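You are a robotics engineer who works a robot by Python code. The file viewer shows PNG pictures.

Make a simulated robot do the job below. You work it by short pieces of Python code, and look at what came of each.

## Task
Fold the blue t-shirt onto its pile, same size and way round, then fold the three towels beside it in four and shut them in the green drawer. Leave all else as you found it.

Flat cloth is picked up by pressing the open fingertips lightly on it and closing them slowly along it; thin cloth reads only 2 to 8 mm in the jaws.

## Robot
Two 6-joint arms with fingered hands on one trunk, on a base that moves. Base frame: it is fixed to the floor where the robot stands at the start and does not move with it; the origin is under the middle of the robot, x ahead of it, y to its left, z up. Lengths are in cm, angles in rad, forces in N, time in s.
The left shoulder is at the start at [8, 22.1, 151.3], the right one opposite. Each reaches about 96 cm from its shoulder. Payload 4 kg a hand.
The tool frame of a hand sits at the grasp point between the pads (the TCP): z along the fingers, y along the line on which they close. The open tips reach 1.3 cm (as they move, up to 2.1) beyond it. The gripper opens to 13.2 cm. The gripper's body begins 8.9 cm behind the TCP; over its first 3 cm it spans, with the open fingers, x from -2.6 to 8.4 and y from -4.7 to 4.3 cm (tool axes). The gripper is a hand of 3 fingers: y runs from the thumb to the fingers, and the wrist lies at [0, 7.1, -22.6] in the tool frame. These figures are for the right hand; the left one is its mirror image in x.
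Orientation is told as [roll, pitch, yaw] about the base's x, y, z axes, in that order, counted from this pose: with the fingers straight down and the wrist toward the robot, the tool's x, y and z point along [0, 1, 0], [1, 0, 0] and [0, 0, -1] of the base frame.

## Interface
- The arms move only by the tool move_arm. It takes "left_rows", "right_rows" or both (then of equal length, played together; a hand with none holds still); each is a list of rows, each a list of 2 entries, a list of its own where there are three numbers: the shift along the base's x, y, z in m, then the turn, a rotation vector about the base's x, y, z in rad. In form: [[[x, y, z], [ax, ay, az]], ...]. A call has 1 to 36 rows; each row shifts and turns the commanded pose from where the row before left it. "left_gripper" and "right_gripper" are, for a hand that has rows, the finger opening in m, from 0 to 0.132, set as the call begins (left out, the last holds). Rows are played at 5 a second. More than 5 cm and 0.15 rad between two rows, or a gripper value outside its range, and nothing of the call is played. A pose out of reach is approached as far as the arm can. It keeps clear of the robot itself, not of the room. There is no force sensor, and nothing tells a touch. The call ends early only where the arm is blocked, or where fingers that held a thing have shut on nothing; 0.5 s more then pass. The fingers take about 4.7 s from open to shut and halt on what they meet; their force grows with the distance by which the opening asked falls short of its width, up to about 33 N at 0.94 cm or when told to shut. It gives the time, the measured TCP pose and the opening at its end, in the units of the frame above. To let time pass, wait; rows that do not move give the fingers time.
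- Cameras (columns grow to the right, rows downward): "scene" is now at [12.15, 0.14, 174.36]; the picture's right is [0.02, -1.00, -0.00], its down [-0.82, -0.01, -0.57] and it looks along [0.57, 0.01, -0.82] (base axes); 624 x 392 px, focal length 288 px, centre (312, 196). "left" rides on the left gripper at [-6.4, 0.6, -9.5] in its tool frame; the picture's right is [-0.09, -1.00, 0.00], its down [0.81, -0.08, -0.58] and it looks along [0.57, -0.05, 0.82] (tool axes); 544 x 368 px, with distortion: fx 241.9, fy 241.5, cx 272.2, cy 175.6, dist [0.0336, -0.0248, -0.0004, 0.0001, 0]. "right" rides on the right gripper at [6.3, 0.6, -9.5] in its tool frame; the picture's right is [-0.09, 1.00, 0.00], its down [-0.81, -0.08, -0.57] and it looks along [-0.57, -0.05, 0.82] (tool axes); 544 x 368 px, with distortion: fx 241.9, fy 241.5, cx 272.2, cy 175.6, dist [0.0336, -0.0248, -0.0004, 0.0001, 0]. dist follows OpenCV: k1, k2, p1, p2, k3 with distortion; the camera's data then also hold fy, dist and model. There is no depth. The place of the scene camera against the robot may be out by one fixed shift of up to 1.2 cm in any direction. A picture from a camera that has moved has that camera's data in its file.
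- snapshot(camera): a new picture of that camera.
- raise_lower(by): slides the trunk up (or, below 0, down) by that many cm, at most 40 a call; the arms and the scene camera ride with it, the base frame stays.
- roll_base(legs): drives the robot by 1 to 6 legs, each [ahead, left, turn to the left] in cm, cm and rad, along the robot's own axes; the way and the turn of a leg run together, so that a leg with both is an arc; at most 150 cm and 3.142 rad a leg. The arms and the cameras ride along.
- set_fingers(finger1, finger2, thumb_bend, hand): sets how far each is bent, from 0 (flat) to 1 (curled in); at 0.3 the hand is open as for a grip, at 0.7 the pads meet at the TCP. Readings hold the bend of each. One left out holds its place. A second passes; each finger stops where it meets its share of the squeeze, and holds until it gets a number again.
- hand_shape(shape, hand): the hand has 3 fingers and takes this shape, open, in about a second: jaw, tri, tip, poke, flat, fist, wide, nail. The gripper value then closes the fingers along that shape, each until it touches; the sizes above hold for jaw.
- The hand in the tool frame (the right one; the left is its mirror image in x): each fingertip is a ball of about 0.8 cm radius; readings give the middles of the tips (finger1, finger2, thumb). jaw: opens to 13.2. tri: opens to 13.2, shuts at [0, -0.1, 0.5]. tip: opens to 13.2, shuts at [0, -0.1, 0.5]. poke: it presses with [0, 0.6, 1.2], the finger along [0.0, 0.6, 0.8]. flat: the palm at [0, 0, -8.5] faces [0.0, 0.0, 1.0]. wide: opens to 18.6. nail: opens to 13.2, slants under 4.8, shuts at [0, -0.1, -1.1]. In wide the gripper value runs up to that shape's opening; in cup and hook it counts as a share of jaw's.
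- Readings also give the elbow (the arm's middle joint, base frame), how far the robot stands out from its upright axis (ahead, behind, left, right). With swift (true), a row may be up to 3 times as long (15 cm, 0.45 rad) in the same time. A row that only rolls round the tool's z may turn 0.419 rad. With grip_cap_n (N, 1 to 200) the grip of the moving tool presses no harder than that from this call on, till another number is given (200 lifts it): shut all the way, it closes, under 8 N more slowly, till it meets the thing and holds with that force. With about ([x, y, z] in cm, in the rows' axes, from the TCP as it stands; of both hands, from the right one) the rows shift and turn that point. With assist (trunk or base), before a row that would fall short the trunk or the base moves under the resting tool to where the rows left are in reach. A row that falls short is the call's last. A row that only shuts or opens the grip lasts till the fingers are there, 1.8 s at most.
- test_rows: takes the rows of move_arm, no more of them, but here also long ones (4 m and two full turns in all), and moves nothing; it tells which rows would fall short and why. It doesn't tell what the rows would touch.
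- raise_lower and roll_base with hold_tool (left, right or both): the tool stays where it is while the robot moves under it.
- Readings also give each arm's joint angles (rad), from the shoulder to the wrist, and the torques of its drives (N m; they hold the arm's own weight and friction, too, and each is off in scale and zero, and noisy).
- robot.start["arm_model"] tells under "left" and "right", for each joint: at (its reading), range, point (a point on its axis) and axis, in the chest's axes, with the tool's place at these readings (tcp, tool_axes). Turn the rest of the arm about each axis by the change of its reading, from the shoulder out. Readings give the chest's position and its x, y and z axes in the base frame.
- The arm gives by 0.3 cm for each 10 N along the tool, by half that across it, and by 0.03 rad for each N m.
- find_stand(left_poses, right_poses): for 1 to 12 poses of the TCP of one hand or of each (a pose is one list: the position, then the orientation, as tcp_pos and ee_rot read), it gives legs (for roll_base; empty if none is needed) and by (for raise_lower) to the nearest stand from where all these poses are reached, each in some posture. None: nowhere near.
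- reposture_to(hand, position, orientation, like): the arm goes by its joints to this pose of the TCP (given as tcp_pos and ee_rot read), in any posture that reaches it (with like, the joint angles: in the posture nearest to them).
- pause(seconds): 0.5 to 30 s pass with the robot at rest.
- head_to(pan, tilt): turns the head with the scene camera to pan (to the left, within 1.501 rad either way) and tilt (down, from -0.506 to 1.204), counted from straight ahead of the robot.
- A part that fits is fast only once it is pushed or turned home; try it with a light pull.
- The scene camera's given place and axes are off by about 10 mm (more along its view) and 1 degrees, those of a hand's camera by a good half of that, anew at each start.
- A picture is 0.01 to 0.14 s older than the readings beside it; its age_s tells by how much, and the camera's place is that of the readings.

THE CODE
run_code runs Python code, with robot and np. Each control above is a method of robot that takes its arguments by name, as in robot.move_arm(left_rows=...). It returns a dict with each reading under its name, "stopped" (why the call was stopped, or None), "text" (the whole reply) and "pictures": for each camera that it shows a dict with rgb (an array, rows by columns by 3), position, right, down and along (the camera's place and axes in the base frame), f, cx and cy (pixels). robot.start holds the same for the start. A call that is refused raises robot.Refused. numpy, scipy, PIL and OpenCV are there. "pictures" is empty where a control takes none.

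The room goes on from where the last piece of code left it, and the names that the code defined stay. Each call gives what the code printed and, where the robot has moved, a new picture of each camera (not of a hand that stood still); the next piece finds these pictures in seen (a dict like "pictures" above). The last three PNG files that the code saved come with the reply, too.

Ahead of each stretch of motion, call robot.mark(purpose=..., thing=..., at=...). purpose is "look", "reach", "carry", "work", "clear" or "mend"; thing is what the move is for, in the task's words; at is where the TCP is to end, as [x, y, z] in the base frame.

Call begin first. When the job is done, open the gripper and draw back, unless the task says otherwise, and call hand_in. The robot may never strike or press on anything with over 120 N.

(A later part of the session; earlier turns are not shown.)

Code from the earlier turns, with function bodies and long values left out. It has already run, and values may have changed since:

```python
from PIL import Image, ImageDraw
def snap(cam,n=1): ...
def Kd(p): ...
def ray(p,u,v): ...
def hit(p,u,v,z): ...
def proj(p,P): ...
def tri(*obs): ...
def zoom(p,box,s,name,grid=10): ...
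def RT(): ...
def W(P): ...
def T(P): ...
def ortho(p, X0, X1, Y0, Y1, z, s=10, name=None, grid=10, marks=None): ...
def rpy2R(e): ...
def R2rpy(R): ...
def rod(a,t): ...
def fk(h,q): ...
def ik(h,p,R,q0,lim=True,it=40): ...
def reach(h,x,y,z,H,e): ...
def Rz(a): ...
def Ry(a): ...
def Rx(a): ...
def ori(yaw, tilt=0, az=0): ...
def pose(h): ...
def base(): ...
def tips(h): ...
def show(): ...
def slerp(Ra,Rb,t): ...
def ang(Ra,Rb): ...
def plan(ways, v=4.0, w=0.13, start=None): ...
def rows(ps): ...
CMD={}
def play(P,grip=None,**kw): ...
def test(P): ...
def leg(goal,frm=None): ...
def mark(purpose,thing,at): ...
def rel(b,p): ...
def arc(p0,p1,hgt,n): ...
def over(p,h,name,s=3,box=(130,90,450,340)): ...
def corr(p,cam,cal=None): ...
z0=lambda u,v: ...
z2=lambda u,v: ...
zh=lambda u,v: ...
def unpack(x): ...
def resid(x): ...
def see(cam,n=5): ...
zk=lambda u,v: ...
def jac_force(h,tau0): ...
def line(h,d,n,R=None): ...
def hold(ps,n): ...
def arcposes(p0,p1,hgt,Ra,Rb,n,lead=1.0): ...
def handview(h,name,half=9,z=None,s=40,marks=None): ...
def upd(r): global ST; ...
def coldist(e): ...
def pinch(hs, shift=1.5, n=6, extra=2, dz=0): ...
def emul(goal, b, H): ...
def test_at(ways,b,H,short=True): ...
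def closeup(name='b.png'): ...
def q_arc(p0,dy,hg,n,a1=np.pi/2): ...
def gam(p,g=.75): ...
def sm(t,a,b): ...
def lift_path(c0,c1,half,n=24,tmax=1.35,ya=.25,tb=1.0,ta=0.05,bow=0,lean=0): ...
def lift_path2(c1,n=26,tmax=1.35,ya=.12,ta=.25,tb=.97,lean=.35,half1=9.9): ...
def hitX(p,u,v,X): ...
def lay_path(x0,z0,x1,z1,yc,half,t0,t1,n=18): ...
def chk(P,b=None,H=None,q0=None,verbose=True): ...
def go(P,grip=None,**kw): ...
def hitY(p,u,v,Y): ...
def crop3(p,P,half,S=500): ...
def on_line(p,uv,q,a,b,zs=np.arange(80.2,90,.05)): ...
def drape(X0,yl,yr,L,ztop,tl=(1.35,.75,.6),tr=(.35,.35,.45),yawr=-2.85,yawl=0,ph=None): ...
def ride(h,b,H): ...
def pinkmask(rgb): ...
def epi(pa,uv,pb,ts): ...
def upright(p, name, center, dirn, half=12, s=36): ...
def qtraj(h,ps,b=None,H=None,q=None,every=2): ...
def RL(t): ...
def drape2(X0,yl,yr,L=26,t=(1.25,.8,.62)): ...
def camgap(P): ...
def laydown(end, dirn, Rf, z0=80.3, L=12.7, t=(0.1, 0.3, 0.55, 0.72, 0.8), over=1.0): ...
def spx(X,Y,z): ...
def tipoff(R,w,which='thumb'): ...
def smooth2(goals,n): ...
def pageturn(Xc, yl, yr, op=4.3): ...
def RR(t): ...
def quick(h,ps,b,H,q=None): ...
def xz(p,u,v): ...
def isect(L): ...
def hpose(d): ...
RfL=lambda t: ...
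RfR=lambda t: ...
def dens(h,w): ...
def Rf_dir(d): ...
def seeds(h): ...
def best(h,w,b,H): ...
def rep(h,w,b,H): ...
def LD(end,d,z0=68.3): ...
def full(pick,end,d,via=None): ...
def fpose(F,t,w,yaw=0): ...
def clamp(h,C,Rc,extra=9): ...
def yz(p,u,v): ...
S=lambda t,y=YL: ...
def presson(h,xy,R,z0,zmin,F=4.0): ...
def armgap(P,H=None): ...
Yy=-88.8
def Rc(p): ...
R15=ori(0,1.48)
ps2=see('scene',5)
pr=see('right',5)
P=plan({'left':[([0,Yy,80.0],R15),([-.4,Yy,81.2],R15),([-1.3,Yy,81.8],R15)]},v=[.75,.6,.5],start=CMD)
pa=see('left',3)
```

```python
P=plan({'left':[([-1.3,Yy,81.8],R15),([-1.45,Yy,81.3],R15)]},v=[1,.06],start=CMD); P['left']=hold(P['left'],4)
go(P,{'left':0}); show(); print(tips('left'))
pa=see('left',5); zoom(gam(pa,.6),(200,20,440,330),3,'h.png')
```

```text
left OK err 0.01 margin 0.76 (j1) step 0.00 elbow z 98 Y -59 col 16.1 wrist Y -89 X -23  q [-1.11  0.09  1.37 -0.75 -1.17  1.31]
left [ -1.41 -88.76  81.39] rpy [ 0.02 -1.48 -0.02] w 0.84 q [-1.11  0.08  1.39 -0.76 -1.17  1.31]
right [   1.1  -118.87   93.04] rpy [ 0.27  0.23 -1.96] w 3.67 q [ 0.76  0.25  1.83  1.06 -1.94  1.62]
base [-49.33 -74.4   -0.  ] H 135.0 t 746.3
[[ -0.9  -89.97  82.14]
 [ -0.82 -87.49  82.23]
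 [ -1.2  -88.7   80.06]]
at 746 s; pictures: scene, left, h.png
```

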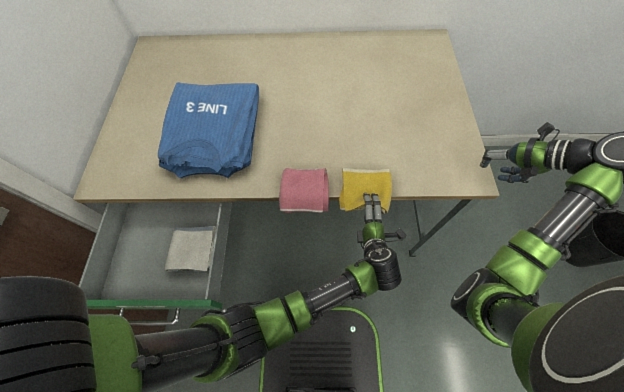

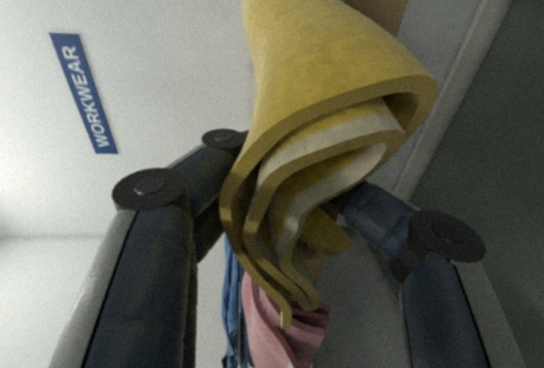

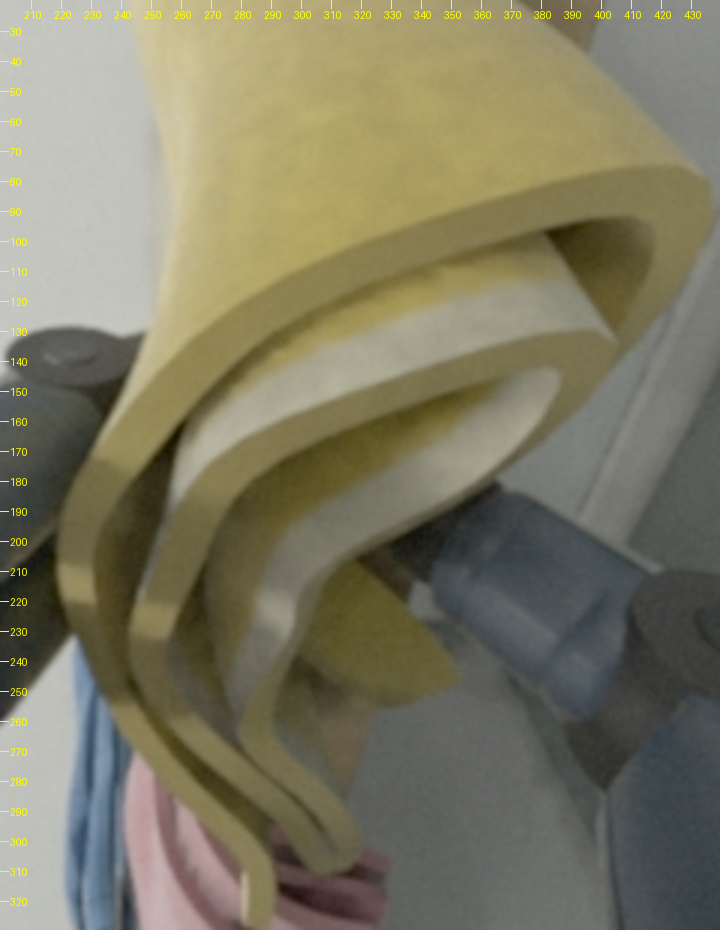

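```python
mark('carry','yellow towel',[-9,-18.5,72.6])
P=plan({'left':[([-1.3,Yy,83],ori(0,1.4)),([-.8,Yy,86.5],ori(0,1.15))]},v=[.8,1.2],w=.07,start=CMD); go(P); show(); print(tips('left'))
pa=see('left',5); zoom(gam(pa,.6),(200,20,440,330),3,'h.png')
pr=see('right',5); zoom(gam(pr,.7),(0,130,160,360),5,'o.png')
```

```text
left OK err 0.01 margin 0.47 (j5) step 0.08 elbow z 98 Y -59 col 16.1 wrist Y -89 X -19  q [-1.01  0.14  1.65 -0.38 -1.54  0.97]
left [ -0.76 -88.75  86.56] rpy [-0.   -1.15  0.  ] w 0.86 q [-1.01  0.13  1.67 -0.38 -1.54  0.97]
right [   1.11 -118.88   93.04] rpy [ 0.27  0.23 -1.96] w 3.67 q [ 0.76  0.25  1.83  1.06 -1.94  1.62]
base [-49.33 -74.4   -0.  ] H 135.0 t 748.3
[[ -0.09 -89.95  87.07]
 [  0.02 -87.59  87.27]
 [ -0.99 -88.69  85.23]]
at 748 s; pictures: scene, left, h.png, o.png
```

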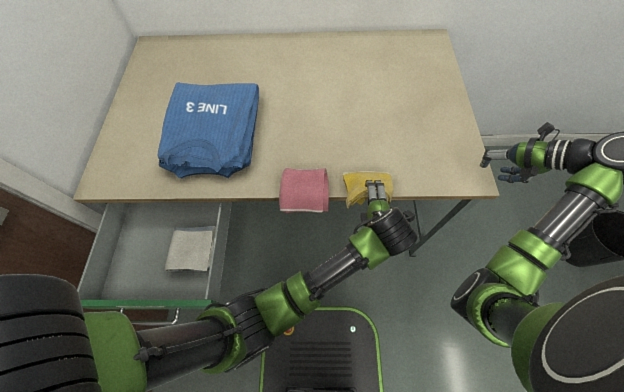

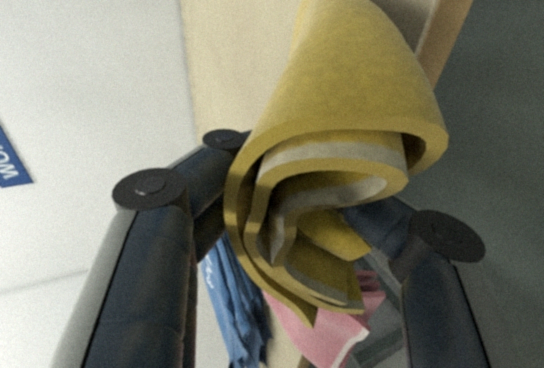

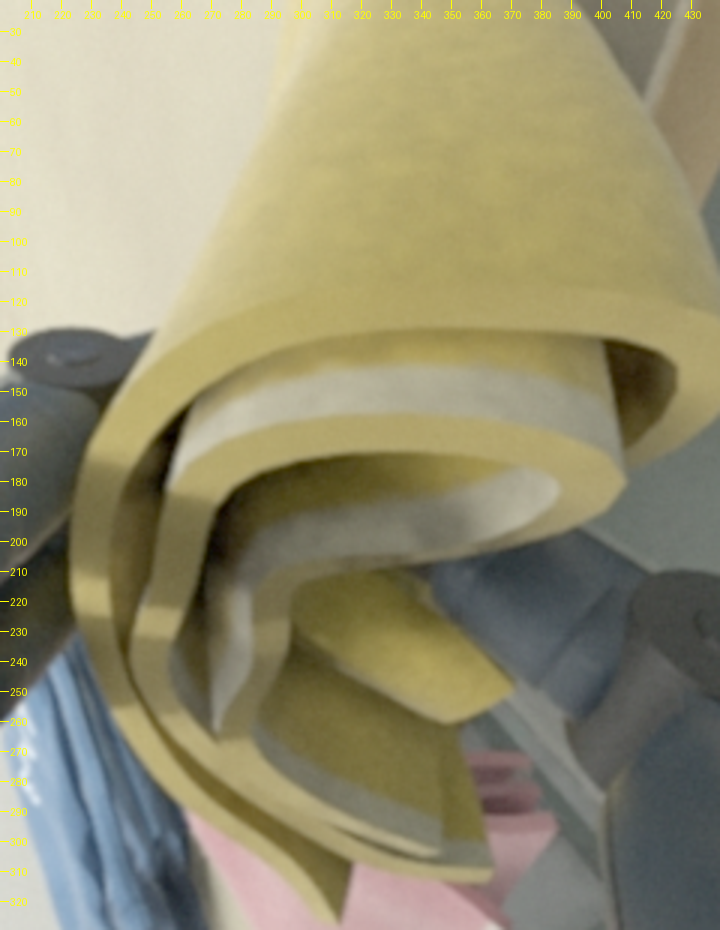

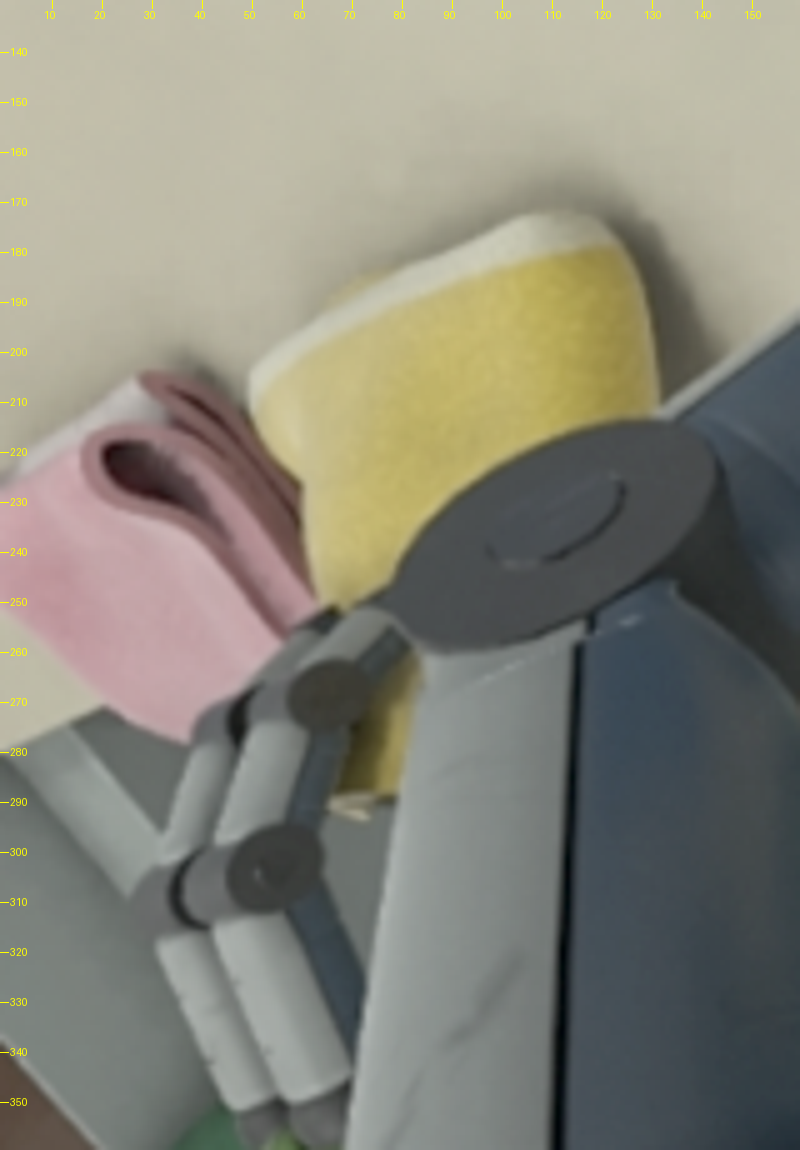

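```python
upd(robot.raise_lower(by=11))
for h in CMD: CMD[h]=pose(h)
Yd=-19.6
carry=[([-3.5,-82,97],ori(0,.95)),([-5,-62,96],ori(0,.8)),([-5.5,-44,94],ori(0,.72)),([-7.5,-24,92],ori(0,.66)),([-7.5,Yd,89],ori(0,.64)),([-7,Yd,84],ori(0,.62)),([-4.6,Yd,81],ori(0,.62))]
P=plan({'left':carry},v=[2.2,3.3,3.5,3.3,2,1.8,1.3],w=.08,start=CMD); go(P); show()
pa=see('left',3); Image.fromarray(gam(pa,.7)['rgb']).resize((1088,736),Image.BICUBIC).save('h.png')
ps2=see('scene',5); zoom(gam(ps2,.8),(90,180,250,320),7,'z.png')
```

```text
left OK err 0.00 margin 0.13 (j5) step 0.12 elbow z 108 Y -45 col 10.3 wrist Y -20 X -12  q [ 0.84  0.17  1.33 -0.06 -1.55 -0.84]
left [ -4.65 -19.55  81.13] rpy [-0.01 -0.62  0.01] w 0.94 q [ 0.85  0.17  1.34 -0.05 -1.56 -0.84]
right [   1.11 -118.77  104.05] rpy [ 0.27  0.23 -1.96] w 3.67 q [ 0.76  0.25  1.83  1.06 -1.94  1.62]
base [-49.33 -74.4   -0.  ] H 145.98 t 758.1
at 758 s; pictures: scene, right, left, h.png, z.png
```

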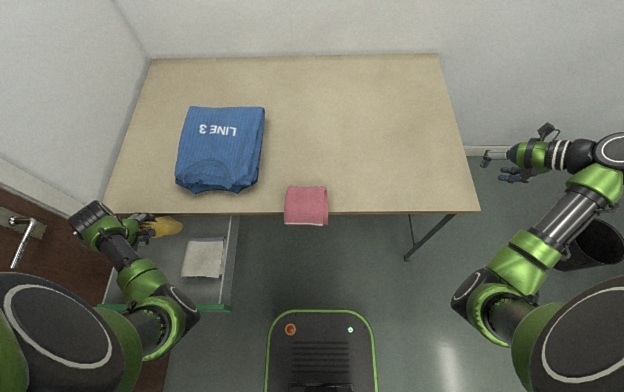

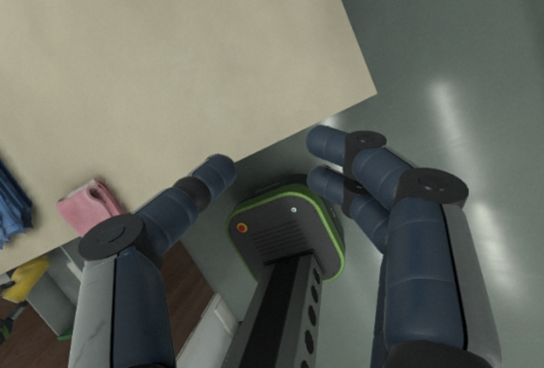

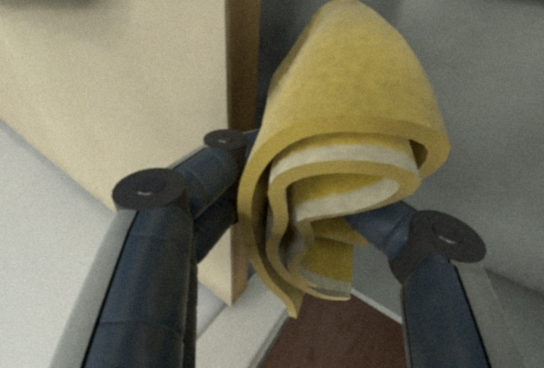

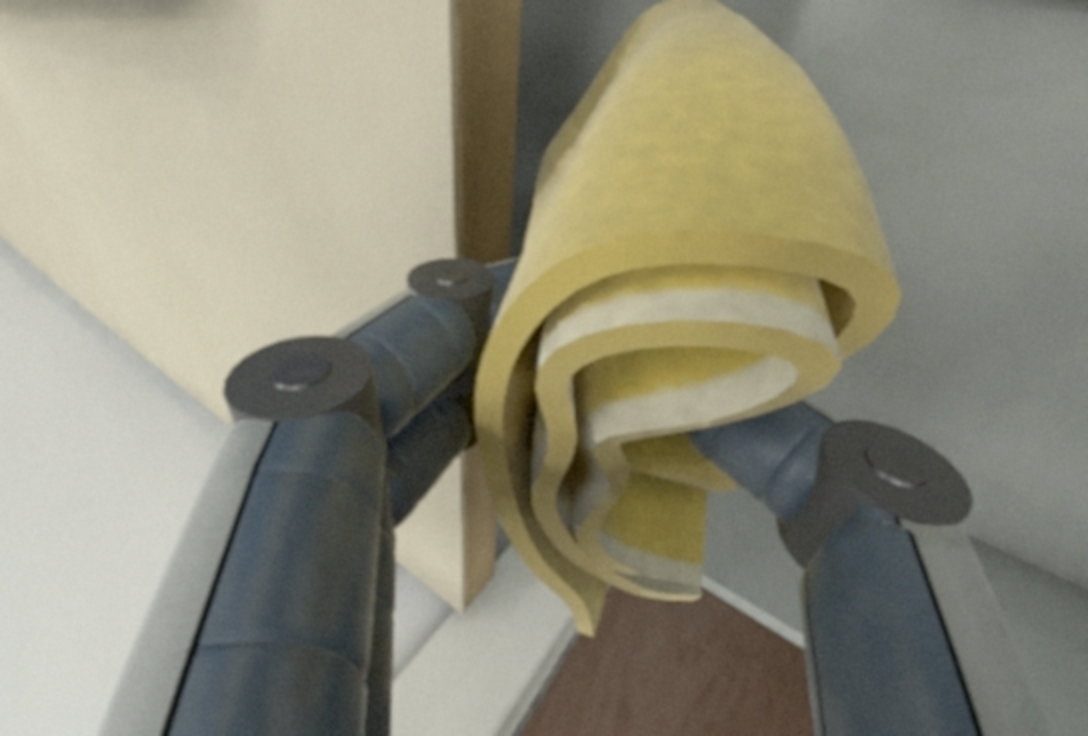

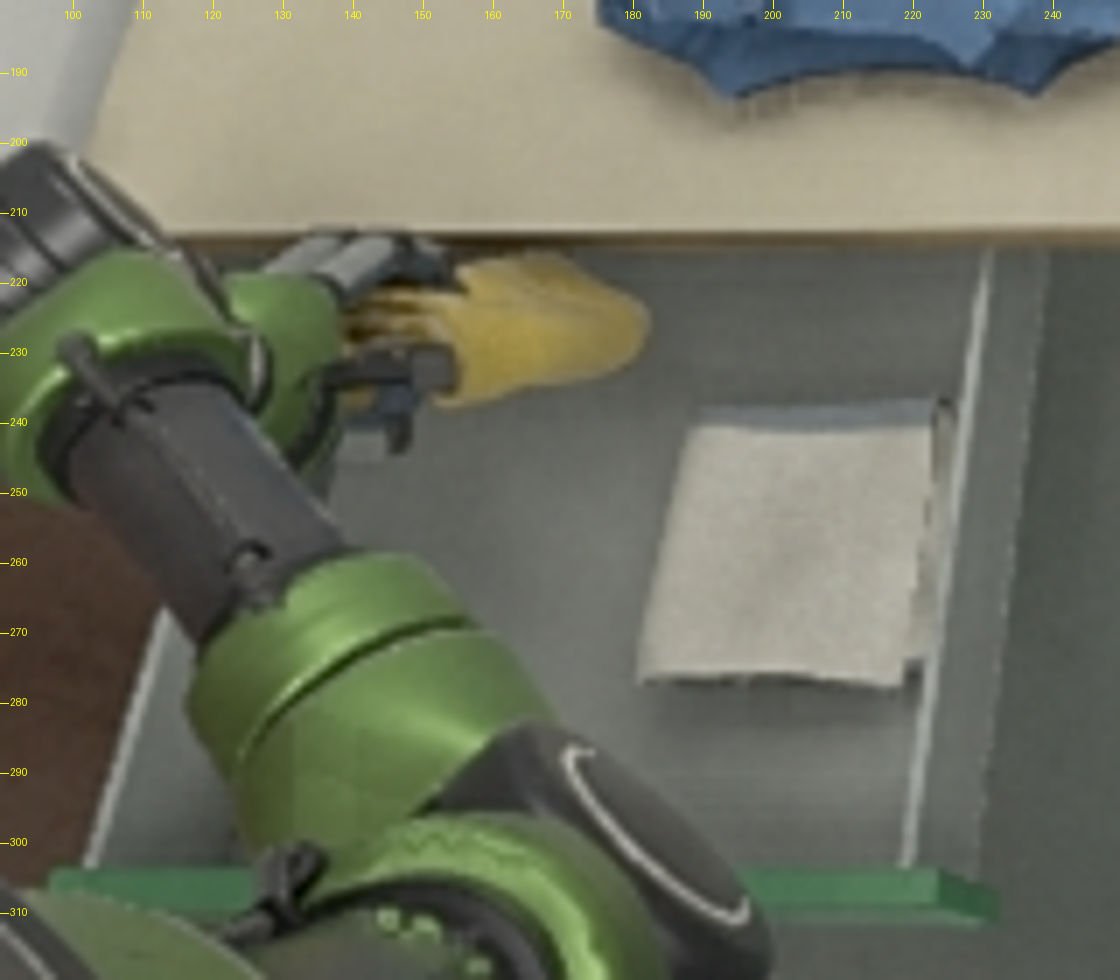

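```python
lay=[([-4.6,Yd,78.8],ori(0,.62)),([-7.3,Yd,76.6],ori(0,.66)),([-10.5,Yd,74.8],ori(0,.72)),([-13.3,Yd,73.6],ori(0,.78))]
P=plan({'left':lay},v=[1.1,1.1,1.1,1.0],w=.08,start=CMD); go(P); show(); print(tips('left'))
pa=see('left',3); Image.fromarray(gam(pa,.7)['rgb']).resize((1088,736),Image.BICUBIC).save('h.png')
ps2=see('scene',5); zoom(gam(ps2,.8),(90,180,250,320),7,'z.png')
```

```text
left OK err 0.02 margin 0.46 (j5) step 0.04 elbow z 109 Y -44 col 21.3 wrist Y -20 X -12  q [ 1.09  0.05  1.21  0.07 -1.22 -1.11]
left [-13.46 -19.55  73.75] rpy [-0.01 -0.78  0.  ] w 0.91 q [ 1.1   0.04  1.22  0.08 -1.23 -1.12]
right [   1.1  -118.79  104.06] rpy [ 0.27  0.23 -1.96] w 3.67 q [ 0.76  0.25  1.83  1.06 -1.94  1.62]
base [-49.33 -74.4   -0.  ] H 145.98 t 761.5
[[-12.74 -20.74  74.11]
 [-12.63 -18.33  74.05]
 [-14.27 -19.61  72.45]]
at 761 s; pictures: scene, left, h.png, z.png
```

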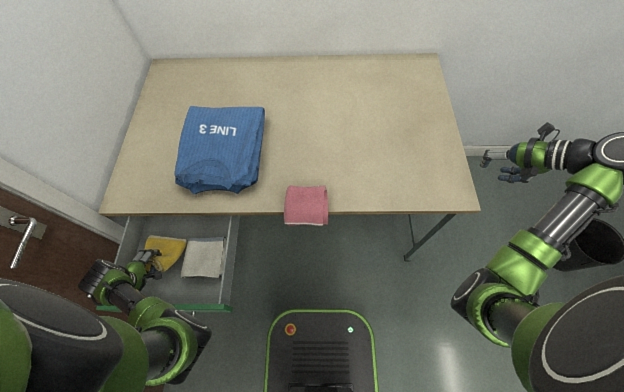

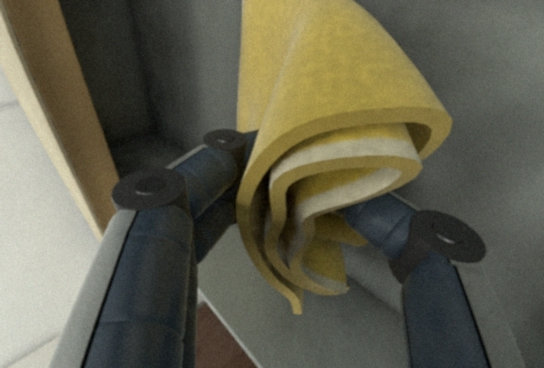

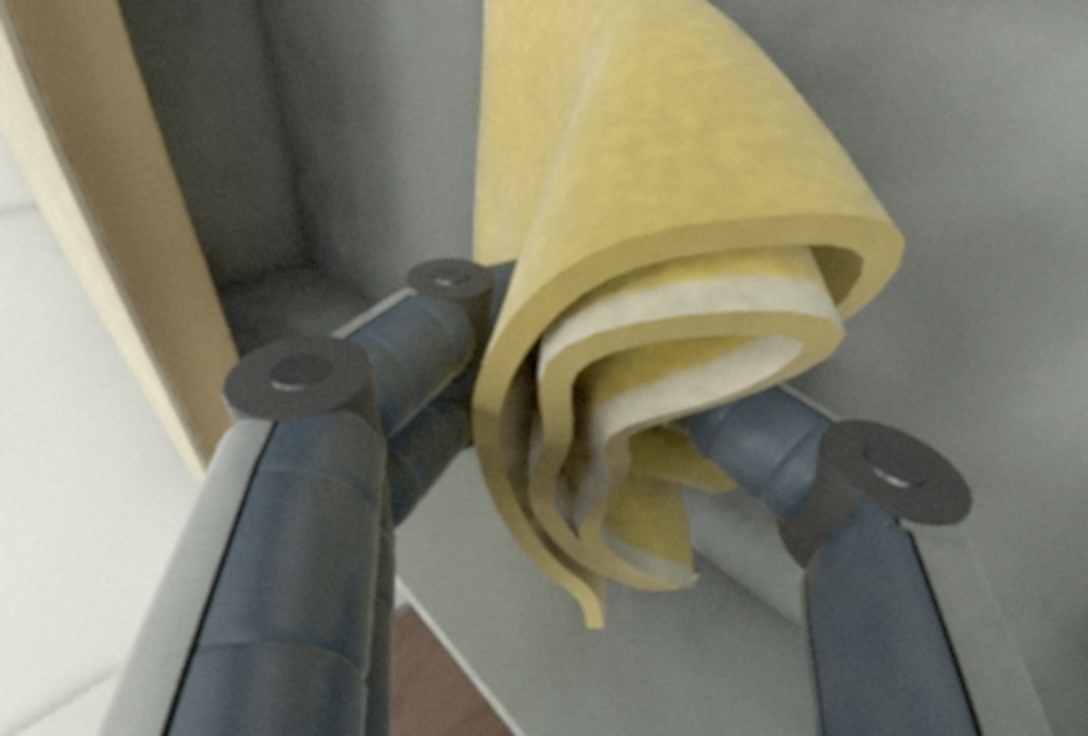

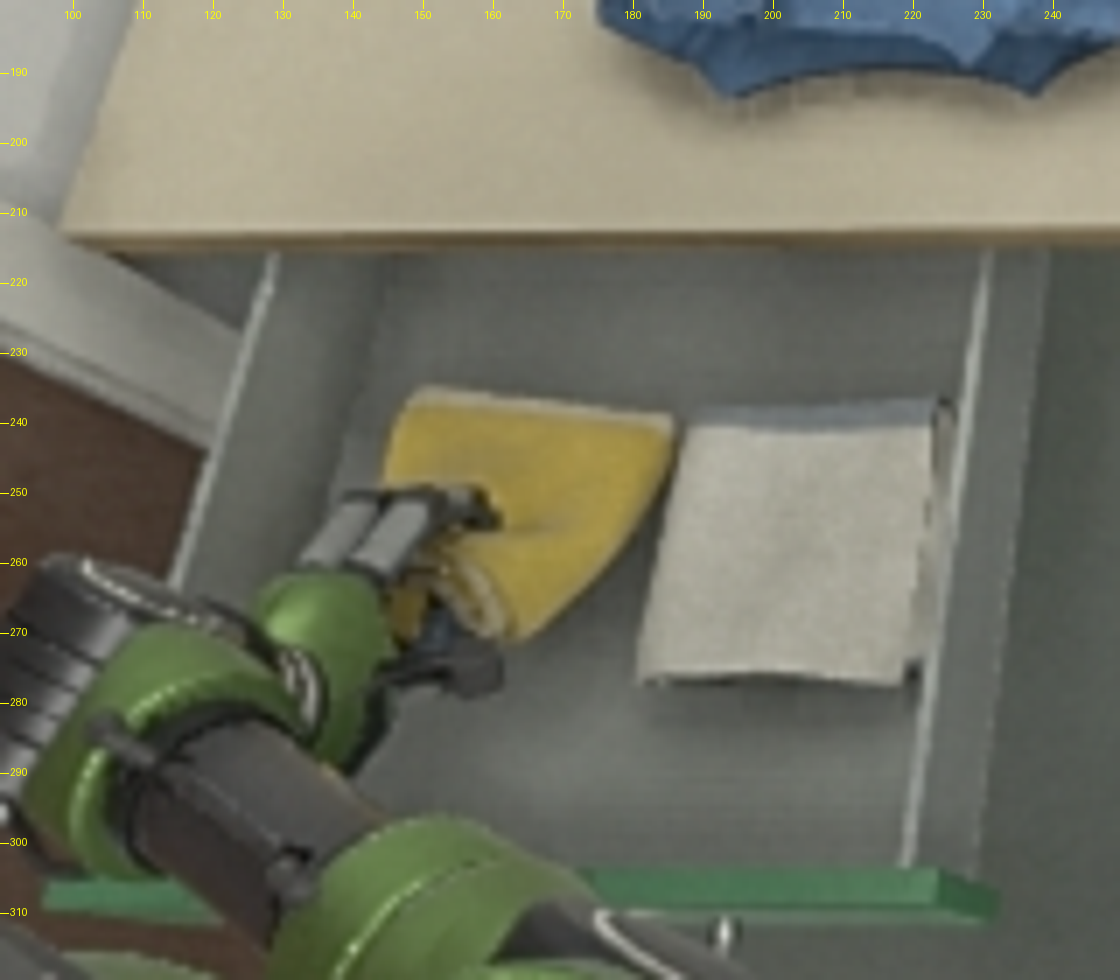

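```python
Rq=lambda t: ori(.1,t,.1)
lay=[([-13.2,Yd,72.2],ori(0,.84)),([-11.5,Yd+.2,71.7],ori(.04,.88,.04)),([-8,Yd+.4,71.7],Rq(.88))]
P=plan({'left':lay},v=[.5,.6,.7],w=.05,start=CMD); go(P); show(); print(tips('left'))
pa=see('left',3); Image.fromarray(gam(pa,.7)['rgb']).resize((1088,736),Image.BICUBIC).save('h.png')
ps2=see('scene',5); zoom(gam(ps2,.8),(90,180,250,320),7,'z.png')
```

```text
left OK err 0.01 margin 0.75 (j1) step 0.03 elbow z 109 Y -45 col 21.3 wrist Y -20 X -21  q [ 1.    0.12  1.01  0.16 -1.03 -0.98]
left [ -8.15 -19.14  71.79] rpy [ 0.   -0.88  0.1 ] w 0.91 q [ 1.01  0.12  1.03  0.17 -1.04 -0.99]
right [   1.1  -118.78  104.05] rpy [ 0.27  0.23 -1.96] w 3.67 q [ 0.76  0.25  1.83  1.06 -1.94  1.62]
base [-49.33 -74.4   -0.  ] H 145.98 t 764.3
[[ -7.36 -20.25  72.22]
 [ -7.47 -17.9   72.25]
 [ -8.83 -19.26  70.42]]
at 764 s; pictures: scene, left, h.png, z.png
```

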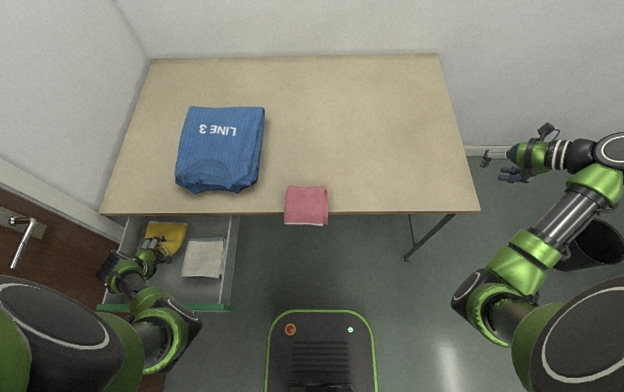

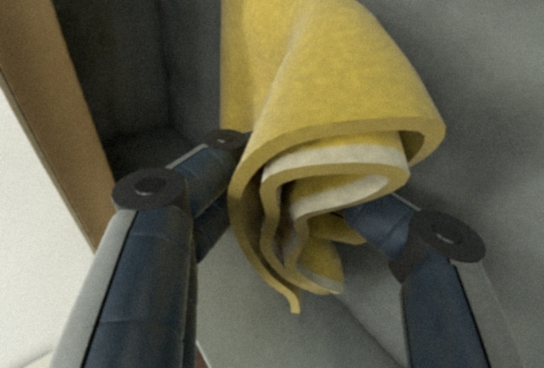

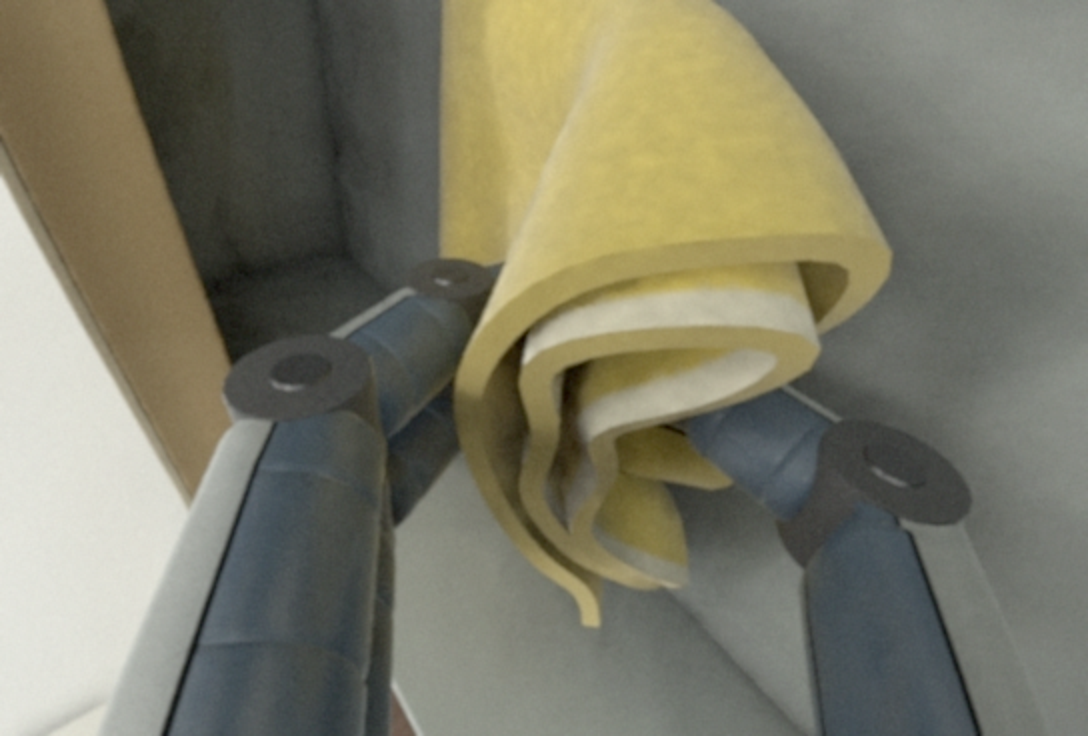

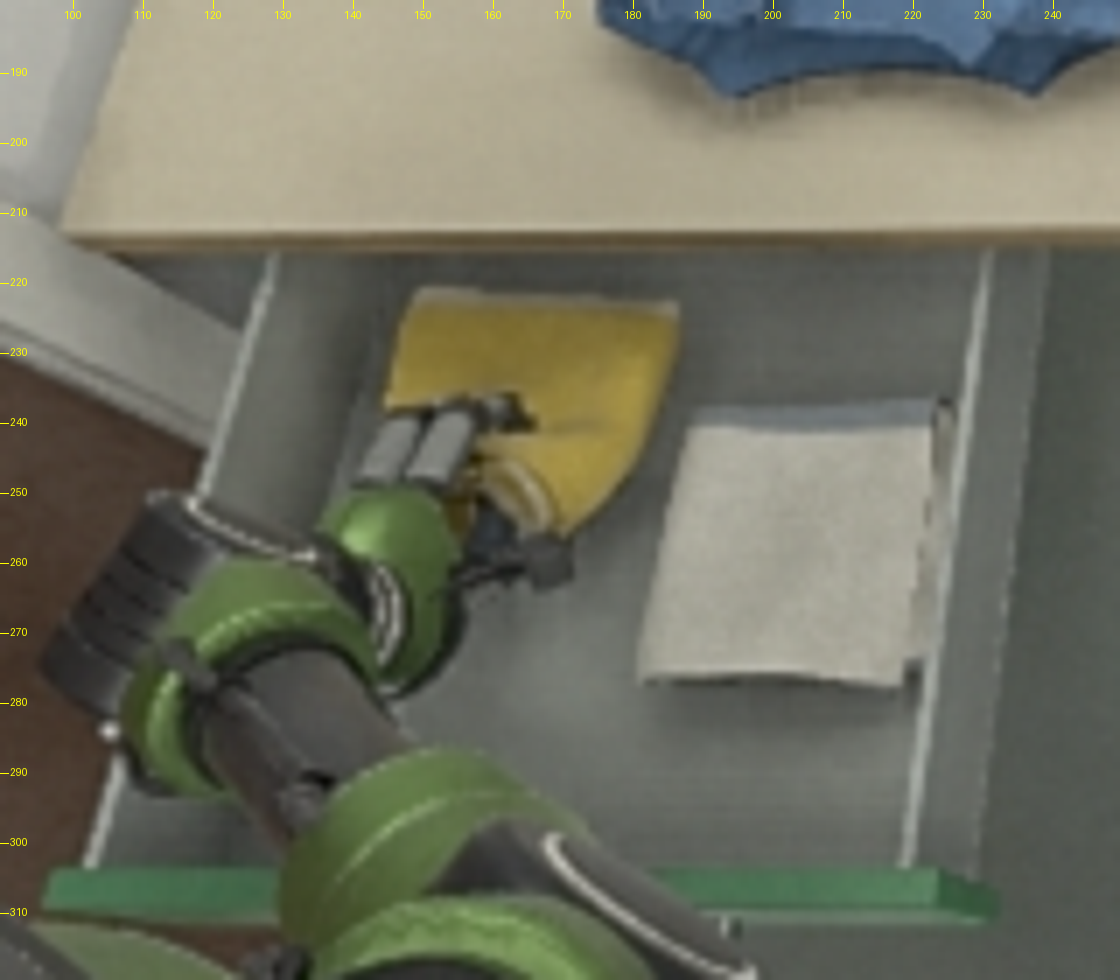

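```python
Y2=Yd+.4
rl=[([-8.2,Y2,72.7],Rq(.86)),([-8.8,Y2,72.8],Rq(.86)),([-14.2,Y2-.5,73.1],Rq(.86)),([-15.5,Y2-1,79],Rq(.78))]
mark('clear','yellow towel',rl[-1][0])
P=plan({'left':rl},v=[.21,.21,.8,2],w=.08,start=CMD); go(P,{'left':4.6}); show(); print(tips('left'))
pa=see('left',5); Image.fromarray(gam(pa,.7)['rgb']).resize((1088,736),Image.BICUBIC).save('h.png')
ps2=see('scene',5); zoom(gam(ps2,.8),(90,180,250,320),7,'z.png')
```

```text
left OK err 0.01 margin 0.61 (j5) step 0.08 elbow z 108 Y -45 col 17.0 wrist Y -20 X -21  q [ 1.12 -0.07  1.51  0.07 -1.39 -1.03]
left [-15.64 -20.19  79.06] rpy [-0.   -0.79  0.1 ] w 4.68 q [ 1.13 -0.07  1.51  0.08 -1.4  -1.04]
right [   1.1  -118.8   104.05] rpy [ 0.27  0.23 -1.96] w 3.67 q [ 0.76  0.25  1.82  1.06 -1.94  1.62]
base [-49.33 -74.4   -0.  ] H 145.98 t 768.7
[[-13.03 -21.15  80.96]
 [-13.25 -18.68  80.92]
 [-17.65 -20.32  76.51]]
at 769 s; pictures: scene, left, h.png, z.png
```

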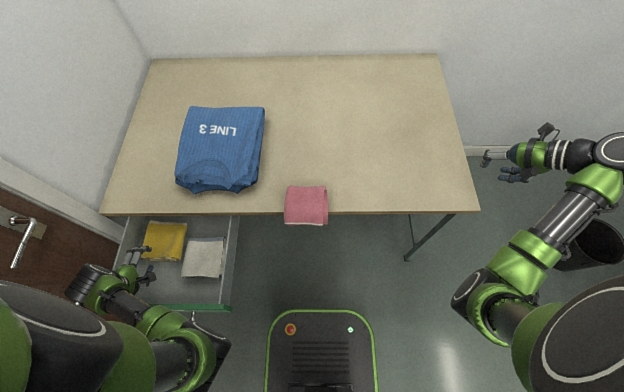

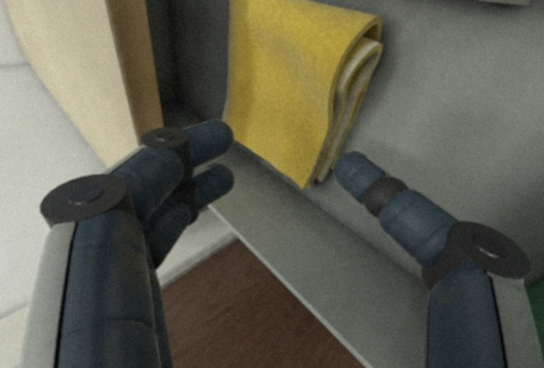

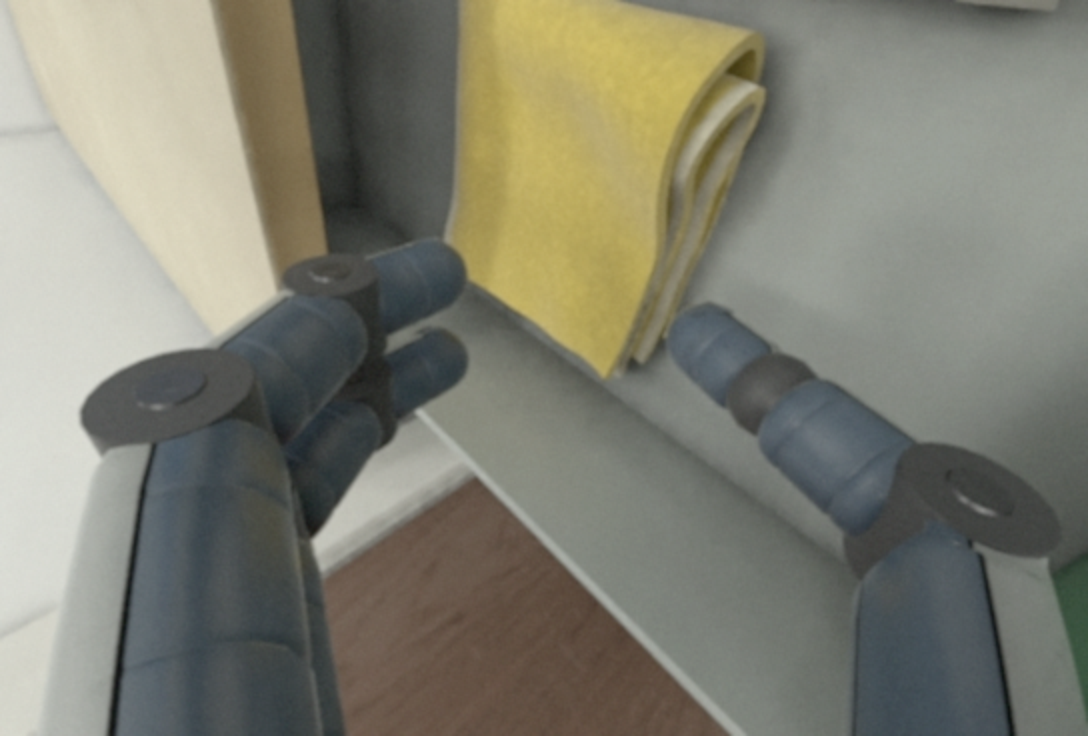

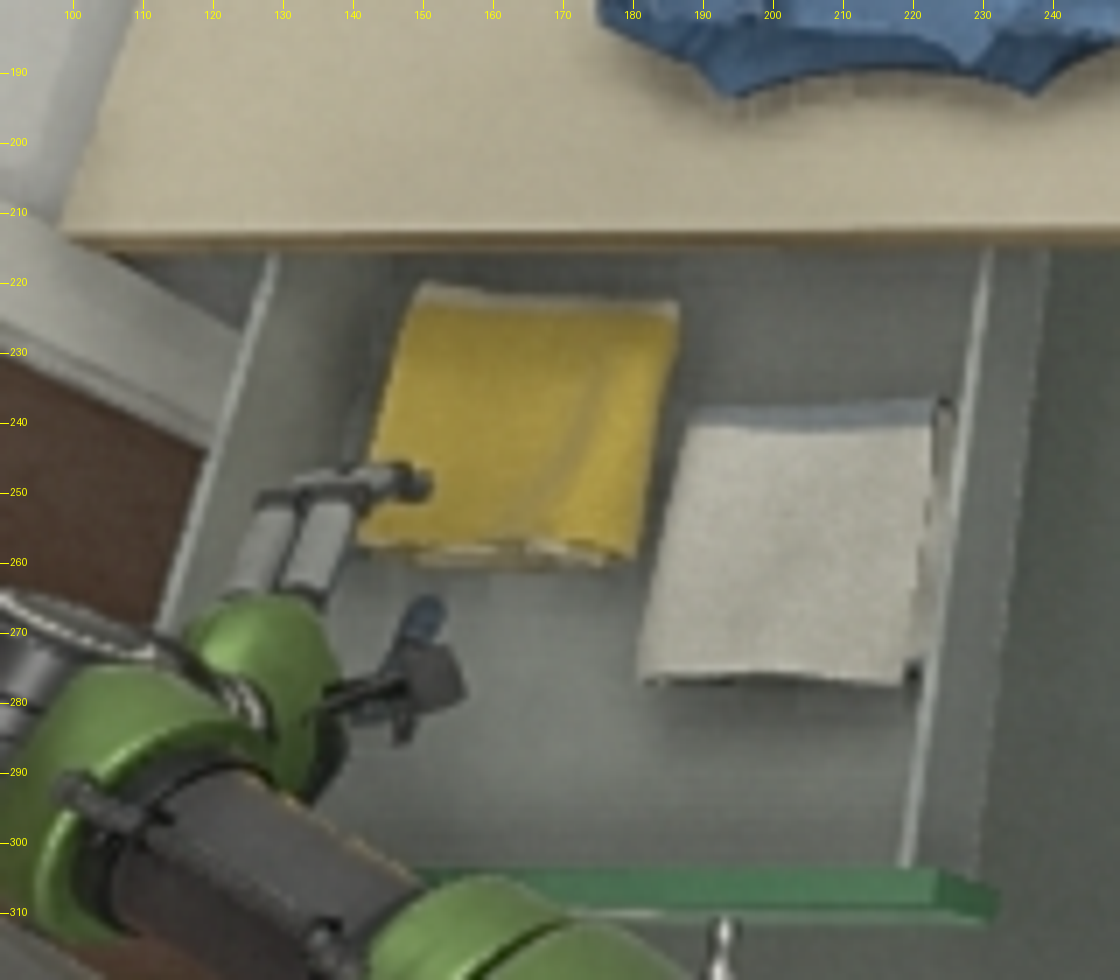

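```python
zoom(gam(pa,.7),(200,0,400,210),5,'h.png')
ortho(gam(ps2,.8),-34,6,-50,-4,70.3,20,'o.png',grid=5)
Yp=-69.8
appP=[([-13,-23,86],ori(0,.85)),([-4,-42,88],ori(0,1.0)),([-6,-58,86],ori(0,1.2)),([-9,-67,81],ori(0,1.42)),([-7,Yp,79.6],R15),([0,Yp,79.6],R15),([-.4,Yp,81.2],R15),([-1.3,Yp,81.8],R15)]
P=plan({'left':appP},v=4,w=.12,start=CMD); r=chk(P)
qtraj('left',P['left'],every=3)
```

```text
left OK err 0.02 margin 0.46 (j5) step 0.35 elbow z 108 Y -44 col 6.5 wrist Y -21 X -19  q [-0.76 -0.21  1.36 -0.84 -0.71  1.3 ]
   0 [-16. -20.  79.] [ 1.12 -0.07  1.51  0.07 -1.39 -1.03] e 0.0 wrist z 100
   3 [-12. -26.  86.] [ 0.99 -0.18  1.8   0.15 -1.52 -0.99] e 0.0 wrist z 106
   6 [ -7. -36.  87.] [ 0.69 -0.32  1.91  0.16 -1.4  -0.7 ] e 0.0 wrist z 106
   9 [ -4. -45.  88.] [ 0.33 -0.42  1.95  0.11 -1.21 -0.35] e 0.0 wrist z 105
   12 [ -6. -55.  86.] [-0.14 -0.51  1.91 -0.08 -0.94  0.17] e 0.0 wrist z 102
   15 [ -8. -64.  83.] [-0.74 -0.45  1.65 -0.61 -0.78  1.09] e 0.0 wrist z 95
   18 [ -4. -70.  80.] [-0.83 -0.22  1.28 -0.92 -0.71  1.45] e 0.0 wrist z 89
   21 [ -1. -70.  82.] [-0.76 -0.21  1.36 -0.84 -0.71  1.3 ] e 0.0 wrist z 91
at 769 s; pictures: h.png, o.png
```

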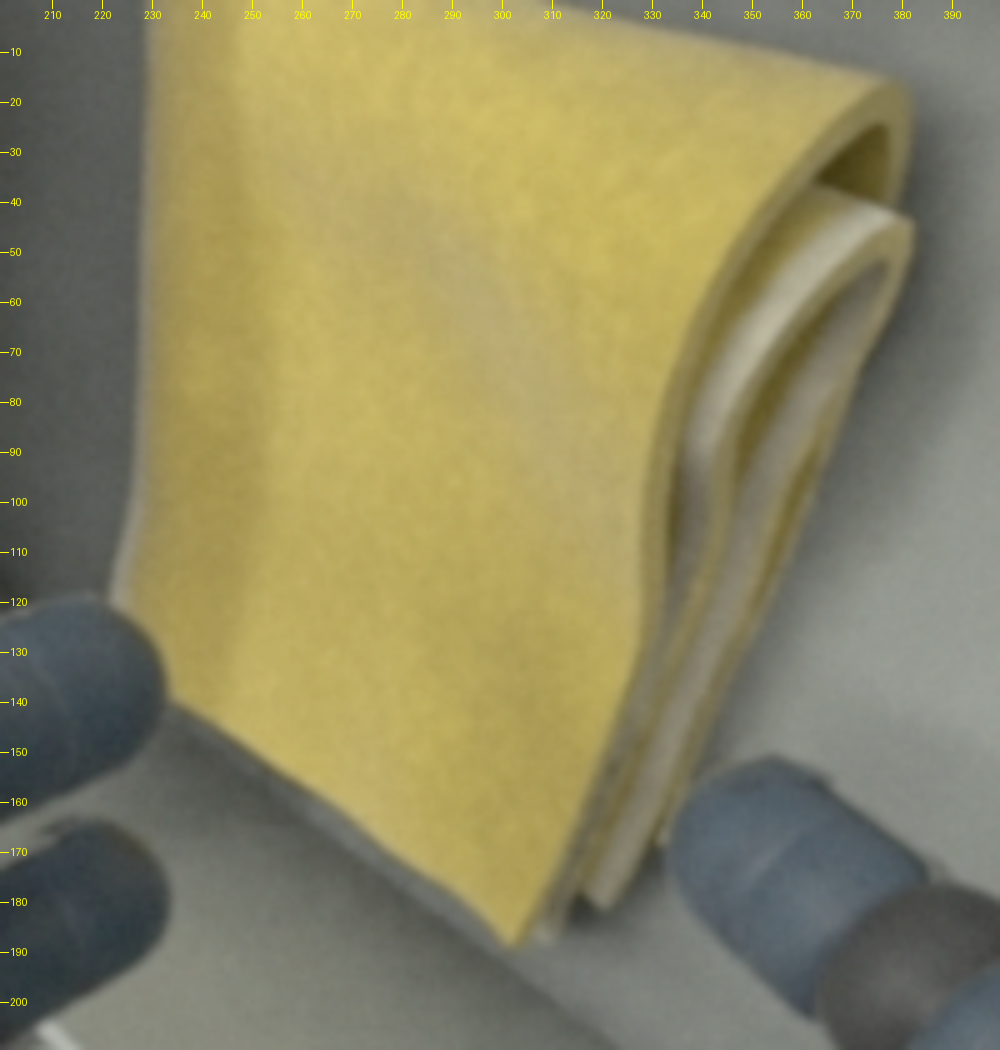

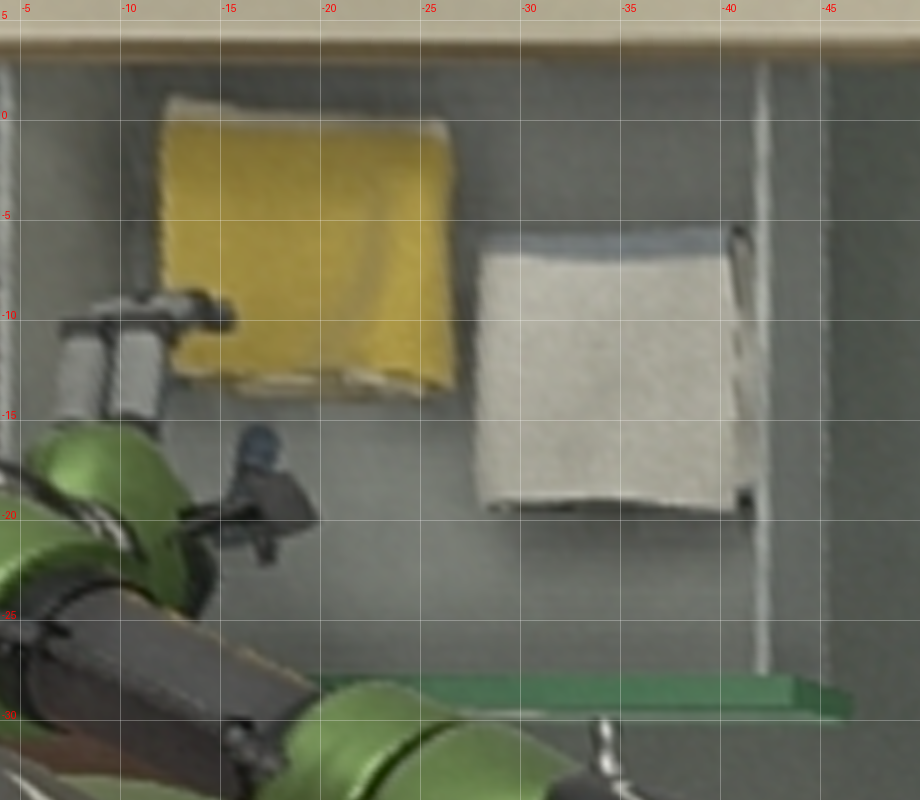

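```python
mark('reach','pink towel',[-1.4,Yp,81.3])
appP=[([-13,-23,86],ori(0,.85)),([-3,-42,88],ori(0,.95)),([-4.5,-56,88],ori(0,1.12)),([-8,-66,84],ori(0,1.3)),([-8,Yp,80.2],ori(0,1.43)),([-5,Yp,79.7],R15),([0,Yp,79.7],R15),([-.4,Yp,81.2],R15),([-1.3,Yp,81.8],R15)]
P=plan({'left':appP},v=[2.6,3.8,3.5,2.8,1.8,1.5,1.2,.6,.5],w=.09,start=CMD); P['left']=hold(P['left'],1)
go(P,{'left':7.5}); show(); print(tips('left'))
pa=see('left',5); Image.fromarray(gam(pa,.7)['rgb']).resize((1088,736),Image.BICUBIC).save('h.png')
ps2=see('scene',5); zoom(ps2,(260,160,360,260),8,'z.png')
```

```text
left OK err 0.01 margin 0.46 (j5) step 0.18 elbow z 108 Y -43 col 7.7 wrist Y -21 X -17  q [-0.76 -0.21  1.36 -0.84 -0.71  1.3 ]
left [ -1.46 -69.71  81.81] rpy [-0.01 -1.48  0.01] w 7.49 q [-0.77 -0.23  1.37 -0.85 -0.71  1.31]
right [   1.09 -118.87  104.03] rpy [ 0.27  0.23 -1.96] w 3.67 q [ 0.76  0.25  1.82  1.06 -1.94  1.62]
base [-49.33 -74.4   -0.  ] H 145.98 t 777.8
[[ -0.59 -70.87  86.2 ]
 [ -0.58 -68.46  86.25]
 [ -1.42 -69.67  77.15]]
at 778 s; pictures: scene, left, h.png, z.png
```

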